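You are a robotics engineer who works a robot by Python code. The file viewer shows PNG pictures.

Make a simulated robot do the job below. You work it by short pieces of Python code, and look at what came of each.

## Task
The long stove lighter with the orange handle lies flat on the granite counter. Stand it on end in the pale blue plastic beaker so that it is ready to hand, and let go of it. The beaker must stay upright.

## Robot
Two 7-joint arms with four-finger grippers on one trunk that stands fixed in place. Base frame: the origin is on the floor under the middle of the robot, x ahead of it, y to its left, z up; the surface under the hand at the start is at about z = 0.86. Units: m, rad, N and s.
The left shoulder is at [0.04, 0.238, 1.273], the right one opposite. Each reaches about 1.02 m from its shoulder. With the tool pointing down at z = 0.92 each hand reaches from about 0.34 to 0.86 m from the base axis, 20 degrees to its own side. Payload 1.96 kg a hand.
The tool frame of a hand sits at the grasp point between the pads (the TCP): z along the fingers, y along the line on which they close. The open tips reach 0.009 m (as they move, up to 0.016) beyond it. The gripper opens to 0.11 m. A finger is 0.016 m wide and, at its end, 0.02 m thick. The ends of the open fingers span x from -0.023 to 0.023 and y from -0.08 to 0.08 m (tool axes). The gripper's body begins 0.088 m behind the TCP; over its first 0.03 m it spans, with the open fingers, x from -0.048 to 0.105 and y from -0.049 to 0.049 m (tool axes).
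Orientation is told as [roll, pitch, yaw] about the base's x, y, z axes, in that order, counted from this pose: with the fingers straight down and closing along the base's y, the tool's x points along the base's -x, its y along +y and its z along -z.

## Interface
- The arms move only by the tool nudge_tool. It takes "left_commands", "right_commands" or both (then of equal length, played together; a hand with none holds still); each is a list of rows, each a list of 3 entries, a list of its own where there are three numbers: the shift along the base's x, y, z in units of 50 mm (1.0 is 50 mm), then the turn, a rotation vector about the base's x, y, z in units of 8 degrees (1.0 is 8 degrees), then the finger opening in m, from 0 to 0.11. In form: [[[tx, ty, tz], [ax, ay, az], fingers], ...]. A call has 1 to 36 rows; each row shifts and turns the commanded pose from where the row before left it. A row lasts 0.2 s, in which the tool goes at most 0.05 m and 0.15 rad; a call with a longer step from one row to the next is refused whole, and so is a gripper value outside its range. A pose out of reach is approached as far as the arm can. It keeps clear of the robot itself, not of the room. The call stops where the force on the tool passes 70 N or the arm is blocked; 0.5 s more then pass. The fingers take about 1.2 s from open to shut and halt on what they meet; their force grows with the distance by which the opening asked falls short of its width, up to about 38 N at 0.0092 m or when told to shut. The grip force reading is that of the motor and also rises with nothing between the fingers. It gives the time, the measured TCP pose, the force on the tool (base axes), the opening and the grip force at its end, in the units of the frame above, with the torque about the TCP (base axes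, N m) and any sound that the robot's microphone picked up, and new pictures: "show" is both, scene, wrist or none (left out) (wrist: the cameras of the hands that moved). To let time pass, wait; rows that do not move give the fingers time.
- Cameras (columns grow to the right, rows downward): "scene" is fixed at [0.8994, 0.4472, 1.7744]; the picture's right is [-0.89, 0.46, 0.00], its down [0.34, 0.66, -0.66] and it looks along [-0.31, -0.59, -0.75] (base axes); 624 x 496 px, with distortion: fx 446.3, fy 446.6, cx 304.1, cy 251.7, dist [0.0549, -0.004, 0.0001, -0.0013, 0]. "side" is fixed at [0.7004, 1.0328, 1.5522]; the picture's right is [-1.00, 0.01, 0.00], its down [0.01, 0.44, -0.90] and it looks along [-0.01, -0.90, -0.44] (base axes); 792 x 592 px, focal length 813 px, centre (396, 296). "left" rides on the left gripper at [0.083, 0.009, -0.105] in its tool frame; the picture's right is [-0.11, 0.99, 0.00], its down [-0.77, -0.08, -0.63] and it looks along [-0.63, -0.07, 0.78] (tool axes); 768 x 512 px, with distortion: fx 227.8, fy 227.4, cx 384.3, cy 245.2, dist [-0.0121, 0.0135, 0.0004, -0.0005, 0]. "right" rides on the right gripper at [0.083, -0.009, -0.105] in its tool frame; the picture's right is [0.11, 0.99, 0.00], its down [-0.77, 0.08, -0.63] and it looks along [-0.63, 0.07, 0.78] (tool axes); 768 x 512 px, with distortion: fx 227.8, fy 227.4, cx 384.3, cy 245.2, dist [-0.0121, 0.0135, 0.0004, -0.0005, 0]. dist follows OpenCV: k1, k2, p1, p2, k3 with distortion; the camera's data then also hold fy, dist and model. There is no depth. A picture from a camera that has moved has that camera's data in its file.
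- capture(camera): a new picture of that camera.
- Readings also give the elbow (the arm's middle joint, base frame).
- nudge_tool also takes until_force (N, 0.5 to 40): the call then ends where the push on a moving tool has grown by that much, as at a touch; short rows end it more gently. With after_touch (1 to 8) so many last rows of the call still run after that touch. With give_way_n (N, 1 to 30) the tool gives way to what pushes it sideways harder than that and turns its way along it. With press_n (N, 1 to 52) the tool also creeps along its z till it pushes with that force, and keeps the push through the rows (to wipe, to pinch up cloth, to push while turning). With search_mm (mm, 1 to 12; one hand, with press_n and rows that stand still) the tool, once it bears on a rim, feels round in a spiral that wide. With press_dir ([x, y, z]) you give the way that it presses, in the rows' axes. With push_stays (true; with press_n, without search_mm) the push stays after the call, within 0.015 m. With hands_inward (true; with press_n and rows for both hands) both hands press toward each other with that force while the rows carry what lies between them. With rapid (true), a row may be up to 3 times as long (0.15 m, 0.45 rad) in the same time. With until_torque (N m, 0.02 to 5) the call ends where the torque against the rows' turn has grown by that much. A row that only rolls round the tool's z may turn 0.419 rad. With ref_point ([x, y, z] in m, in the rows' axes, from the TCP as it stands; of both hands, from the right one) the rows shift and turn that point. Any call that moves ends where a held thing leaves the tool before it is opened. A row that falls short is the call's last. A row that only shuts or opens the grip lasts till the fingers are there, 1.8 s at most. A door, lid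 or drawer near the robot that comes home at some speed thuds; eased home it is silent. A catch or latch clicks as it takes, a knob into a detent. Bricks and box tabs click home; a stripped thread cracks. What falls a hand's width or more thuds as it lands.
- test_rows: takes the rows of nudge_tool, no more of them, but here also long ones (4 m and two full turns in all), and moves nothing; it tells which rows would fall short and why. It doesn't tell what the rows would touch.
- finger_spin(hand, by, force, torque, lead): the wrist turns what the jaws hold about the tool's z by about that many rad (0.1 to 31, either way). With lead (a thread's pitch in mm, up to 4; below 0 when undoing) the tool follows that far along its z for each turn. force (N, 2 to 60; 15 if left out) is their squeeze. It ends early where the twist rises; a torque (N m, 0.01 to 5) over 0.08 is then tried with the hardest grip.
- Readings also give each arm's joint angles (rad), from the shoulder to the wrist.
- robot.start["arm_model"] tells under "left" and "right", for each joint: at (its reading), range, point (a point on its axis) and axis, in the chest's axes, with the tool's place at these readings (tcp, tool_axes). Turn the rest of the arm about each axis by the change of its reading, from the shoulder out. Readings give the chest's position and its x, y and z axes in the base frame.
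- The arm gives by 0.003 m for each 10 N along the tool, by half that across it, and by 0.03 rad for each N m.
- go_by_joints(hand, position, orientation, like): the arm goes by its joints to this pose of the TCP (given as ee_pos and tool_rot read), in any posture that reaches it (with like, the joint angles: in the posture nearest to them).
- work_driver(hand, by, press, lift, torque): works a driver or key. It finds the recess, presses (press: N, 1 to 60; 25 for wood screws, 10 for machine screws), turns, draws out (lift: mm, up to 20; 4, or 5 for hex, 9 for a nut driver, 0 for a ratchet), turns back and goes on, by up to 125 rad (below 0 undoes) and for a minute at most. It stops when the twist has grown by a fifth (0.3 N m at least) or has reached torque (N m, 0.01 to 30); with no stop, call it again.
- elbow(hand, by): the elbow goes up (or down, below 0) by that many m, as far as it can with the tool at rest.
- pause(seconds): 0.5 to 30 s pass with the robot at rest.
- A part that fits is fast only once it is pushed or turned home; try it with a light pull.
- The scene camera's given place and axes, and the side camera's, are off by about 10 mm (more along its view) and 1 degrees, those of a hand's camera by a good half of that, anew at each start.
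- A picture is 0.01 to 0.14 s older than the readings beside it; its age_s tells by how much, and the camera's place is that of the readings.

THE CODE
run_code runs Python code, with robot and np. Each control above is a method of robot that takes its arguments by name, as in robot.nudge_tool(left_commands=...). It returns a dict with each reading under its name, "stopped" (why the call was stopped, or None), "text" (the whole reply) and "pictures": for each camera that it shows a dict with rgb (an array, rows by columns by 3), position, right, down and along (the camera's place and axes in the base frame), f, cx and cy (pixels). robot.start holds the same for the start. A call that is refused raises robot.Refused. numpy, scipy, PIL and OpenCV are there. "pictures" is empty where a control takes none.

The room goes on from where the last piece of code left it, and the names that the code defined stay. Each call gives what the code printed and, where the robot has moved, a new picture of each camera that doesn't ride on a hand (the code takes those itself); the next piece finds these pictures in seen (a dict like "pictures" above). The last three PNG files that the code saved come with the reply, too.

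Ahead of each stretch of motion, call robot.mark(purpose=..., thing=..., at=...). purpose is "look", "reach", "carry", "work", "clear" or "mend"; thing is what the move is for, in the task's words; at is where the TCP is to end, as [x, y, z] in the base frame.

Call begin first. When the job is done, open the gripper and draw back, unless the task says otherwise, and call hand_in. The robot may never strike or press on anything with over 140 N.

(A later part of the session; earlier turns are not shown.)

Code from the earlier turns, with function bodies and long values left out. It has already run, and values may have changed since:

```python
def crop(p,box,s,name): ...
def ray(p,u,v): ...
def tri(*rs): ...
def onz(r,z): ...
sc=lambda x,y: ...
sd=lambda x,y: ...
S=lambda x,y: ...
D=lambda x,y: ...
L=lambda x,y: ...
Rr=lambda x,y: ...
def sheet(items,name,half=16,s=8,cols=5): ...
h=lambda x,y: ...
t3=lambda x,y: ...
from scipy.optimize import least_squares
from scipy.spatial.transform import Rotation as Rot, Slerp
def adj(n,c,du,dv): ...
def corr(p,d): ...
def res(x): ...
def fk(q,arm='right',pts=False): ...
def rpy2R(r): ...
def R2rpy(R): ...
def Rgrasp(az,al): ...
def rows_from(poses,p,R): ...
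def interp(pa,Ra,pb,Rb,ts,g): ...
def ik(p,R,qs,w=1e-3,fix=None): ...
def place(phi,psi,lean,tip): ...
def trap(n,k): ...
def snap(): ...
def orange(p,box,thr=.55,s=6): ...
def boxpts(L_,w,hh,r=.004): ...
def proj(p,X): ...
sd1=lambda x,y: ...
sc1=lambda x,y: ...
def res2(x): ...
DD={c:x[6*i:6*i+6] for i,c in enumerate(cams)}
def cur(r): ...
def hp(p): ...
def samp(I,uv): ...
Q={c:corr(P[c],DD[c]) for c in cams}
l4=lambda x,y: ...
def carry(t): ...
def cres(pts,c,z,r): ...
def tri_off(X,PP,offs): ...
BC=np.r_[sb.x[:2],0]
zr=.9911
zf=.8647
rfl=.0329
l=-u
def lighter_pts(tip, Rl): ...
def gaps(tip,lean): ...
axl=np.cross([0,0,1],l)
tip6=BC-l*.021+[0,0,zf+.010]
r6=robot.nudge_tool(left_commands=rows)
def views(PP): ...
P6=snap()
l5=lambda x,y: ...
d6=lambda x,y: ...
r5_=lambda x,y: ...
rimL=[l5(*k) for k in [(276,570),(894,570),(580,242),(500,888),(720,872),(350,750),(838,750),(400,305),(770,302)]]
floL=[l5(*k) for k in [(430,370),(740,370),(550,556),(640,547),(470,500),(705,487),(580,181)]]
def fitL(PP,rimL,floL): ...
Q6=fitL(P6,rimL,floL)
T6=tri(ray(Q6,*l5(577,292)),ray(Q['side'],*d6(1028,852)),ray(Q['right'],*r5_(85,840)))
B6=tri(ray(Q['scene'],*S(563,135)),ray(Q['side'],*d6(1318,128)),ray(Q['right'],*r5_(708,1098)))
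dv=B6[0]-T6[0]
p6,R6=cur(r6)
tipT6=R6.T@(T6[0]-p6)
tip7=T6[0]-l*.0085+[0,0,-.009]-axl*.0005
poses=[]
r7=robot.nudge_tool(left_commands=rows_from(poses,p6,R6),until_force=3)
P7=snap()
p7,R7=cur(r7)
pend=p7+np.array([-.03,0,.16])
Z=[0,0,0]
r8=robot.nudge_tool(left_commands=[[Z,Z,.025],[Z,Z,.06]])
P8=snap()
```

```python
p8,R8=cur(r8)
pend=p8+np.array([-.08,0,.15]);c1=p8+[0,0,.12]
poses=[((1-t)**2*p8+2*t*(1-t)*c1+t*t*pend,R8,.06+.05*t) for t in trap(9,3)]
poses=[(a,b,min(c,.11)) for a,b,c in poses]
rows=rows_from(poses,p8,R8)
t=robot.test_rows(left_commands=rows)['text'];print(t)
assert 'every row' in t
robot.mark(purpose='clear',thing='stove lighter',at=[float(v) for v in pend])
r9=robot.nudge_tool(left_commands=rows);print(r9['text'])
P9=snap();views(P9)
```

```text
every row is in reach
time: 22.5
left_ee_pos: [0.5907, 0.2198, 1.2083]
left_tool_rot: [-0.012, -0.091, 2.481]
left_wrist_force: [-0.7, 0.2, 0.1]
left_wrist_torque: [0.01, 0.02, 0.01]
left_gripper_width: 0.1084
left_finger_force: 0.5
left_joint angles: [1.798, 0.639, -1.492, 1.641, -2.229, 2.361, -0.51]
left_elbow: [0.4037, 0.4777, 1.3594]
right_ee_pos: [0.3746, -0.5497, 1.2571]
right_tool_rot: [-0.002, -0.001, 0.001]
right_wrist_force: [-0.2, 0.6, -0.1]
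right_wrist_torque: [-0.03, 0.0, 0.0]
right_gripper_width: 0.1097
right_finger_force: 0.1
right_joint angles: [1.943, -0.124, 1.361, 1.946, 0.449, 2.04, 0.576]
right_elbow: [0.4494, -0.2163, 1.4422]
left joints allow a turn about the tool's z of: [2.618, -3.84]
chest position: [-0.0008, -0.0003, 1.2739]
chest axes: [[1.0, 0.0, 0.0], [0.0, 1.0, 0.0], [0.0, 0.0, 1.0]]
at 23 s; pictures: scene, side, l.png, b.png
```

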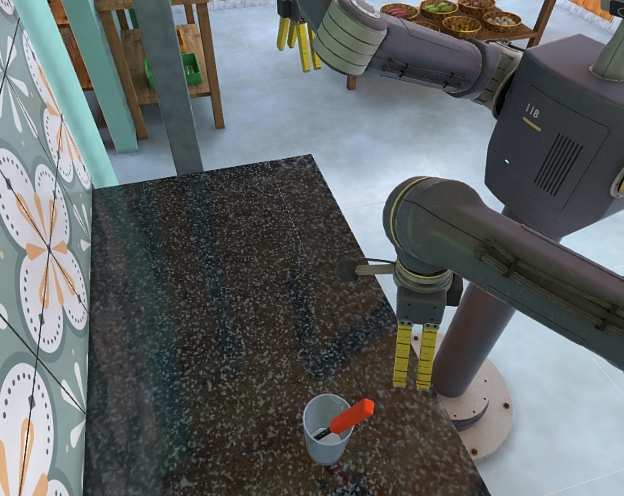

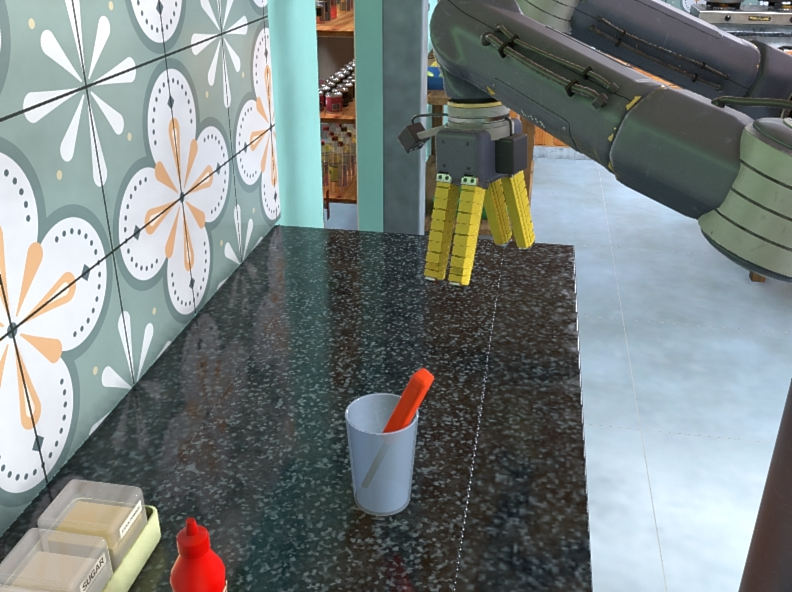

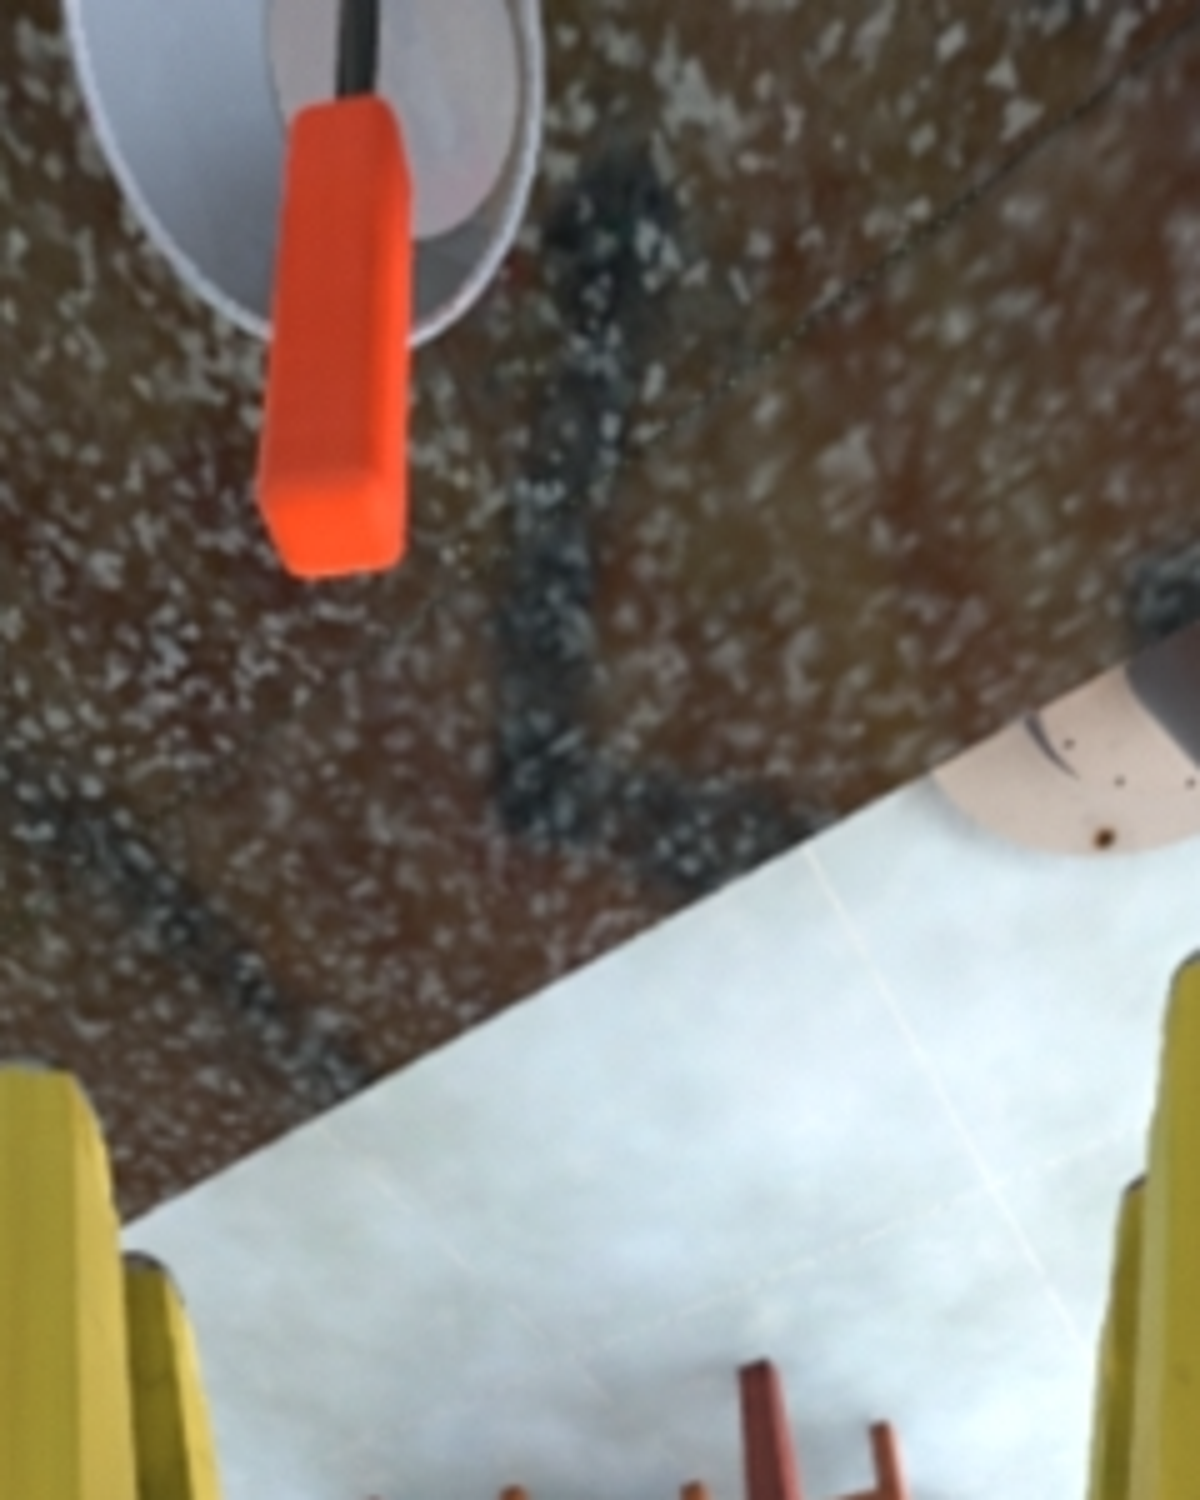

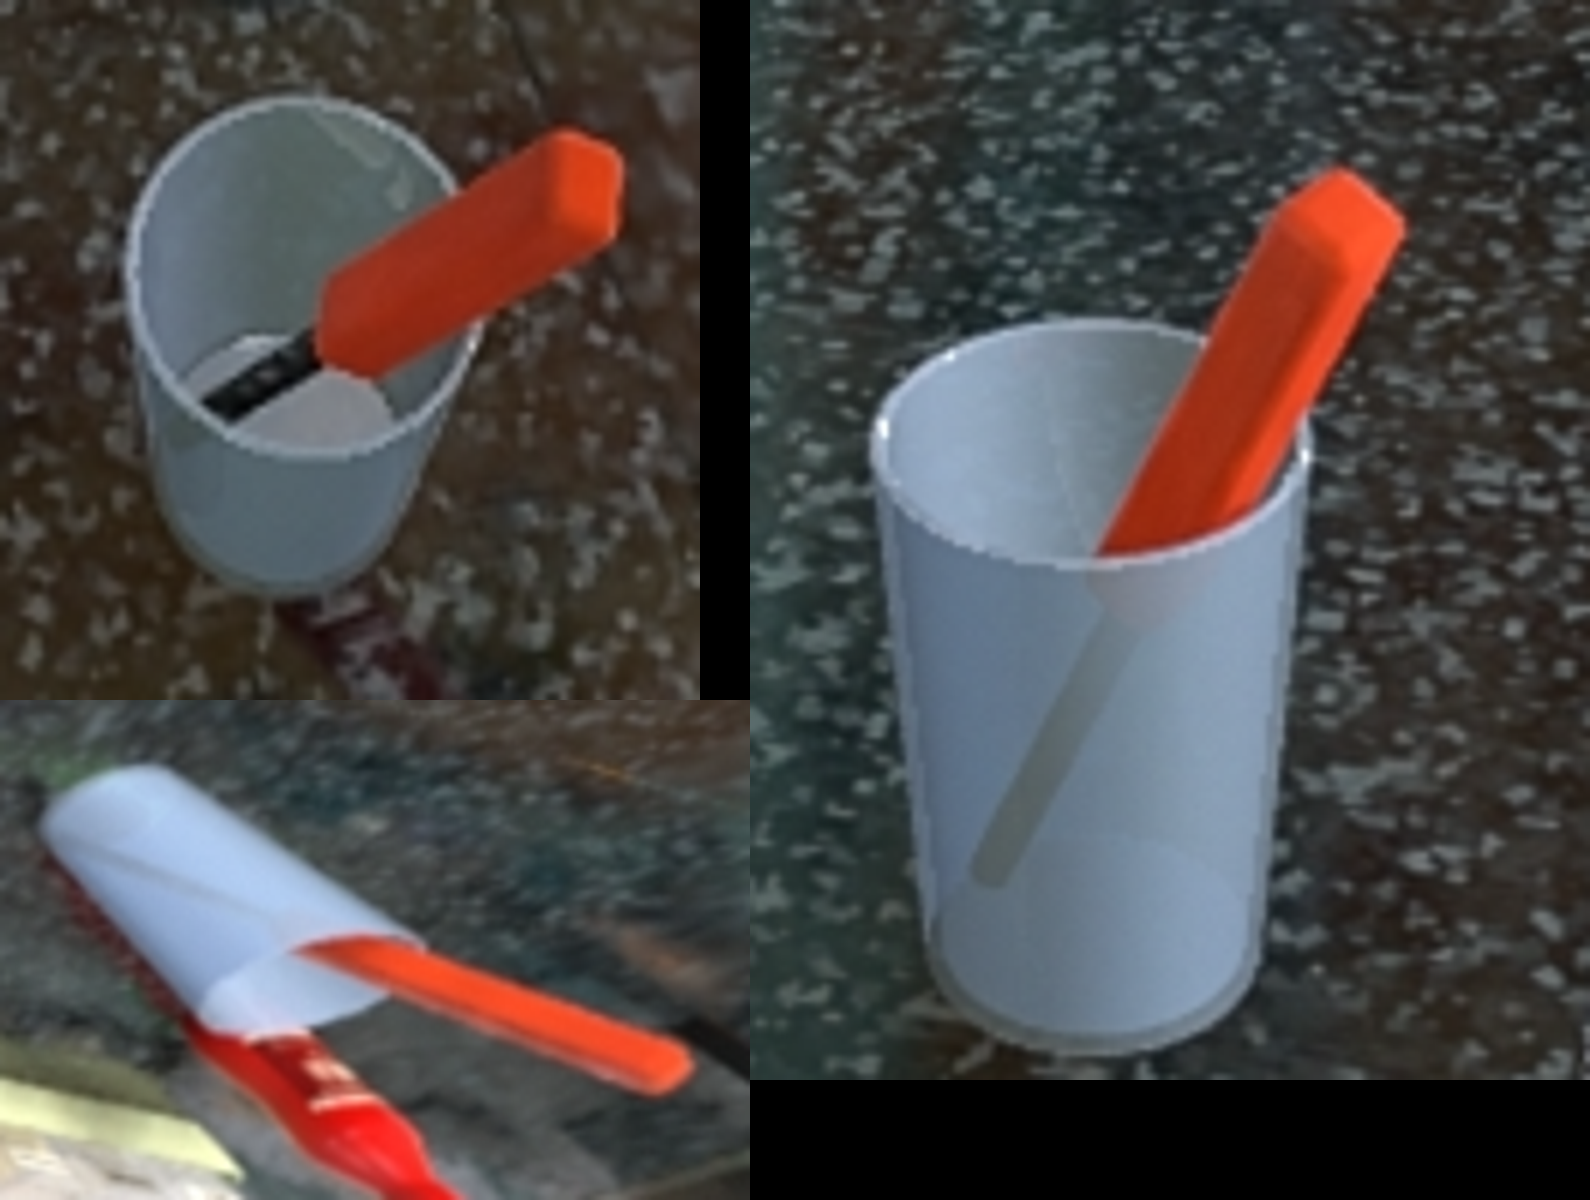

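Request:
hand_in()

```text
Handed in.
```

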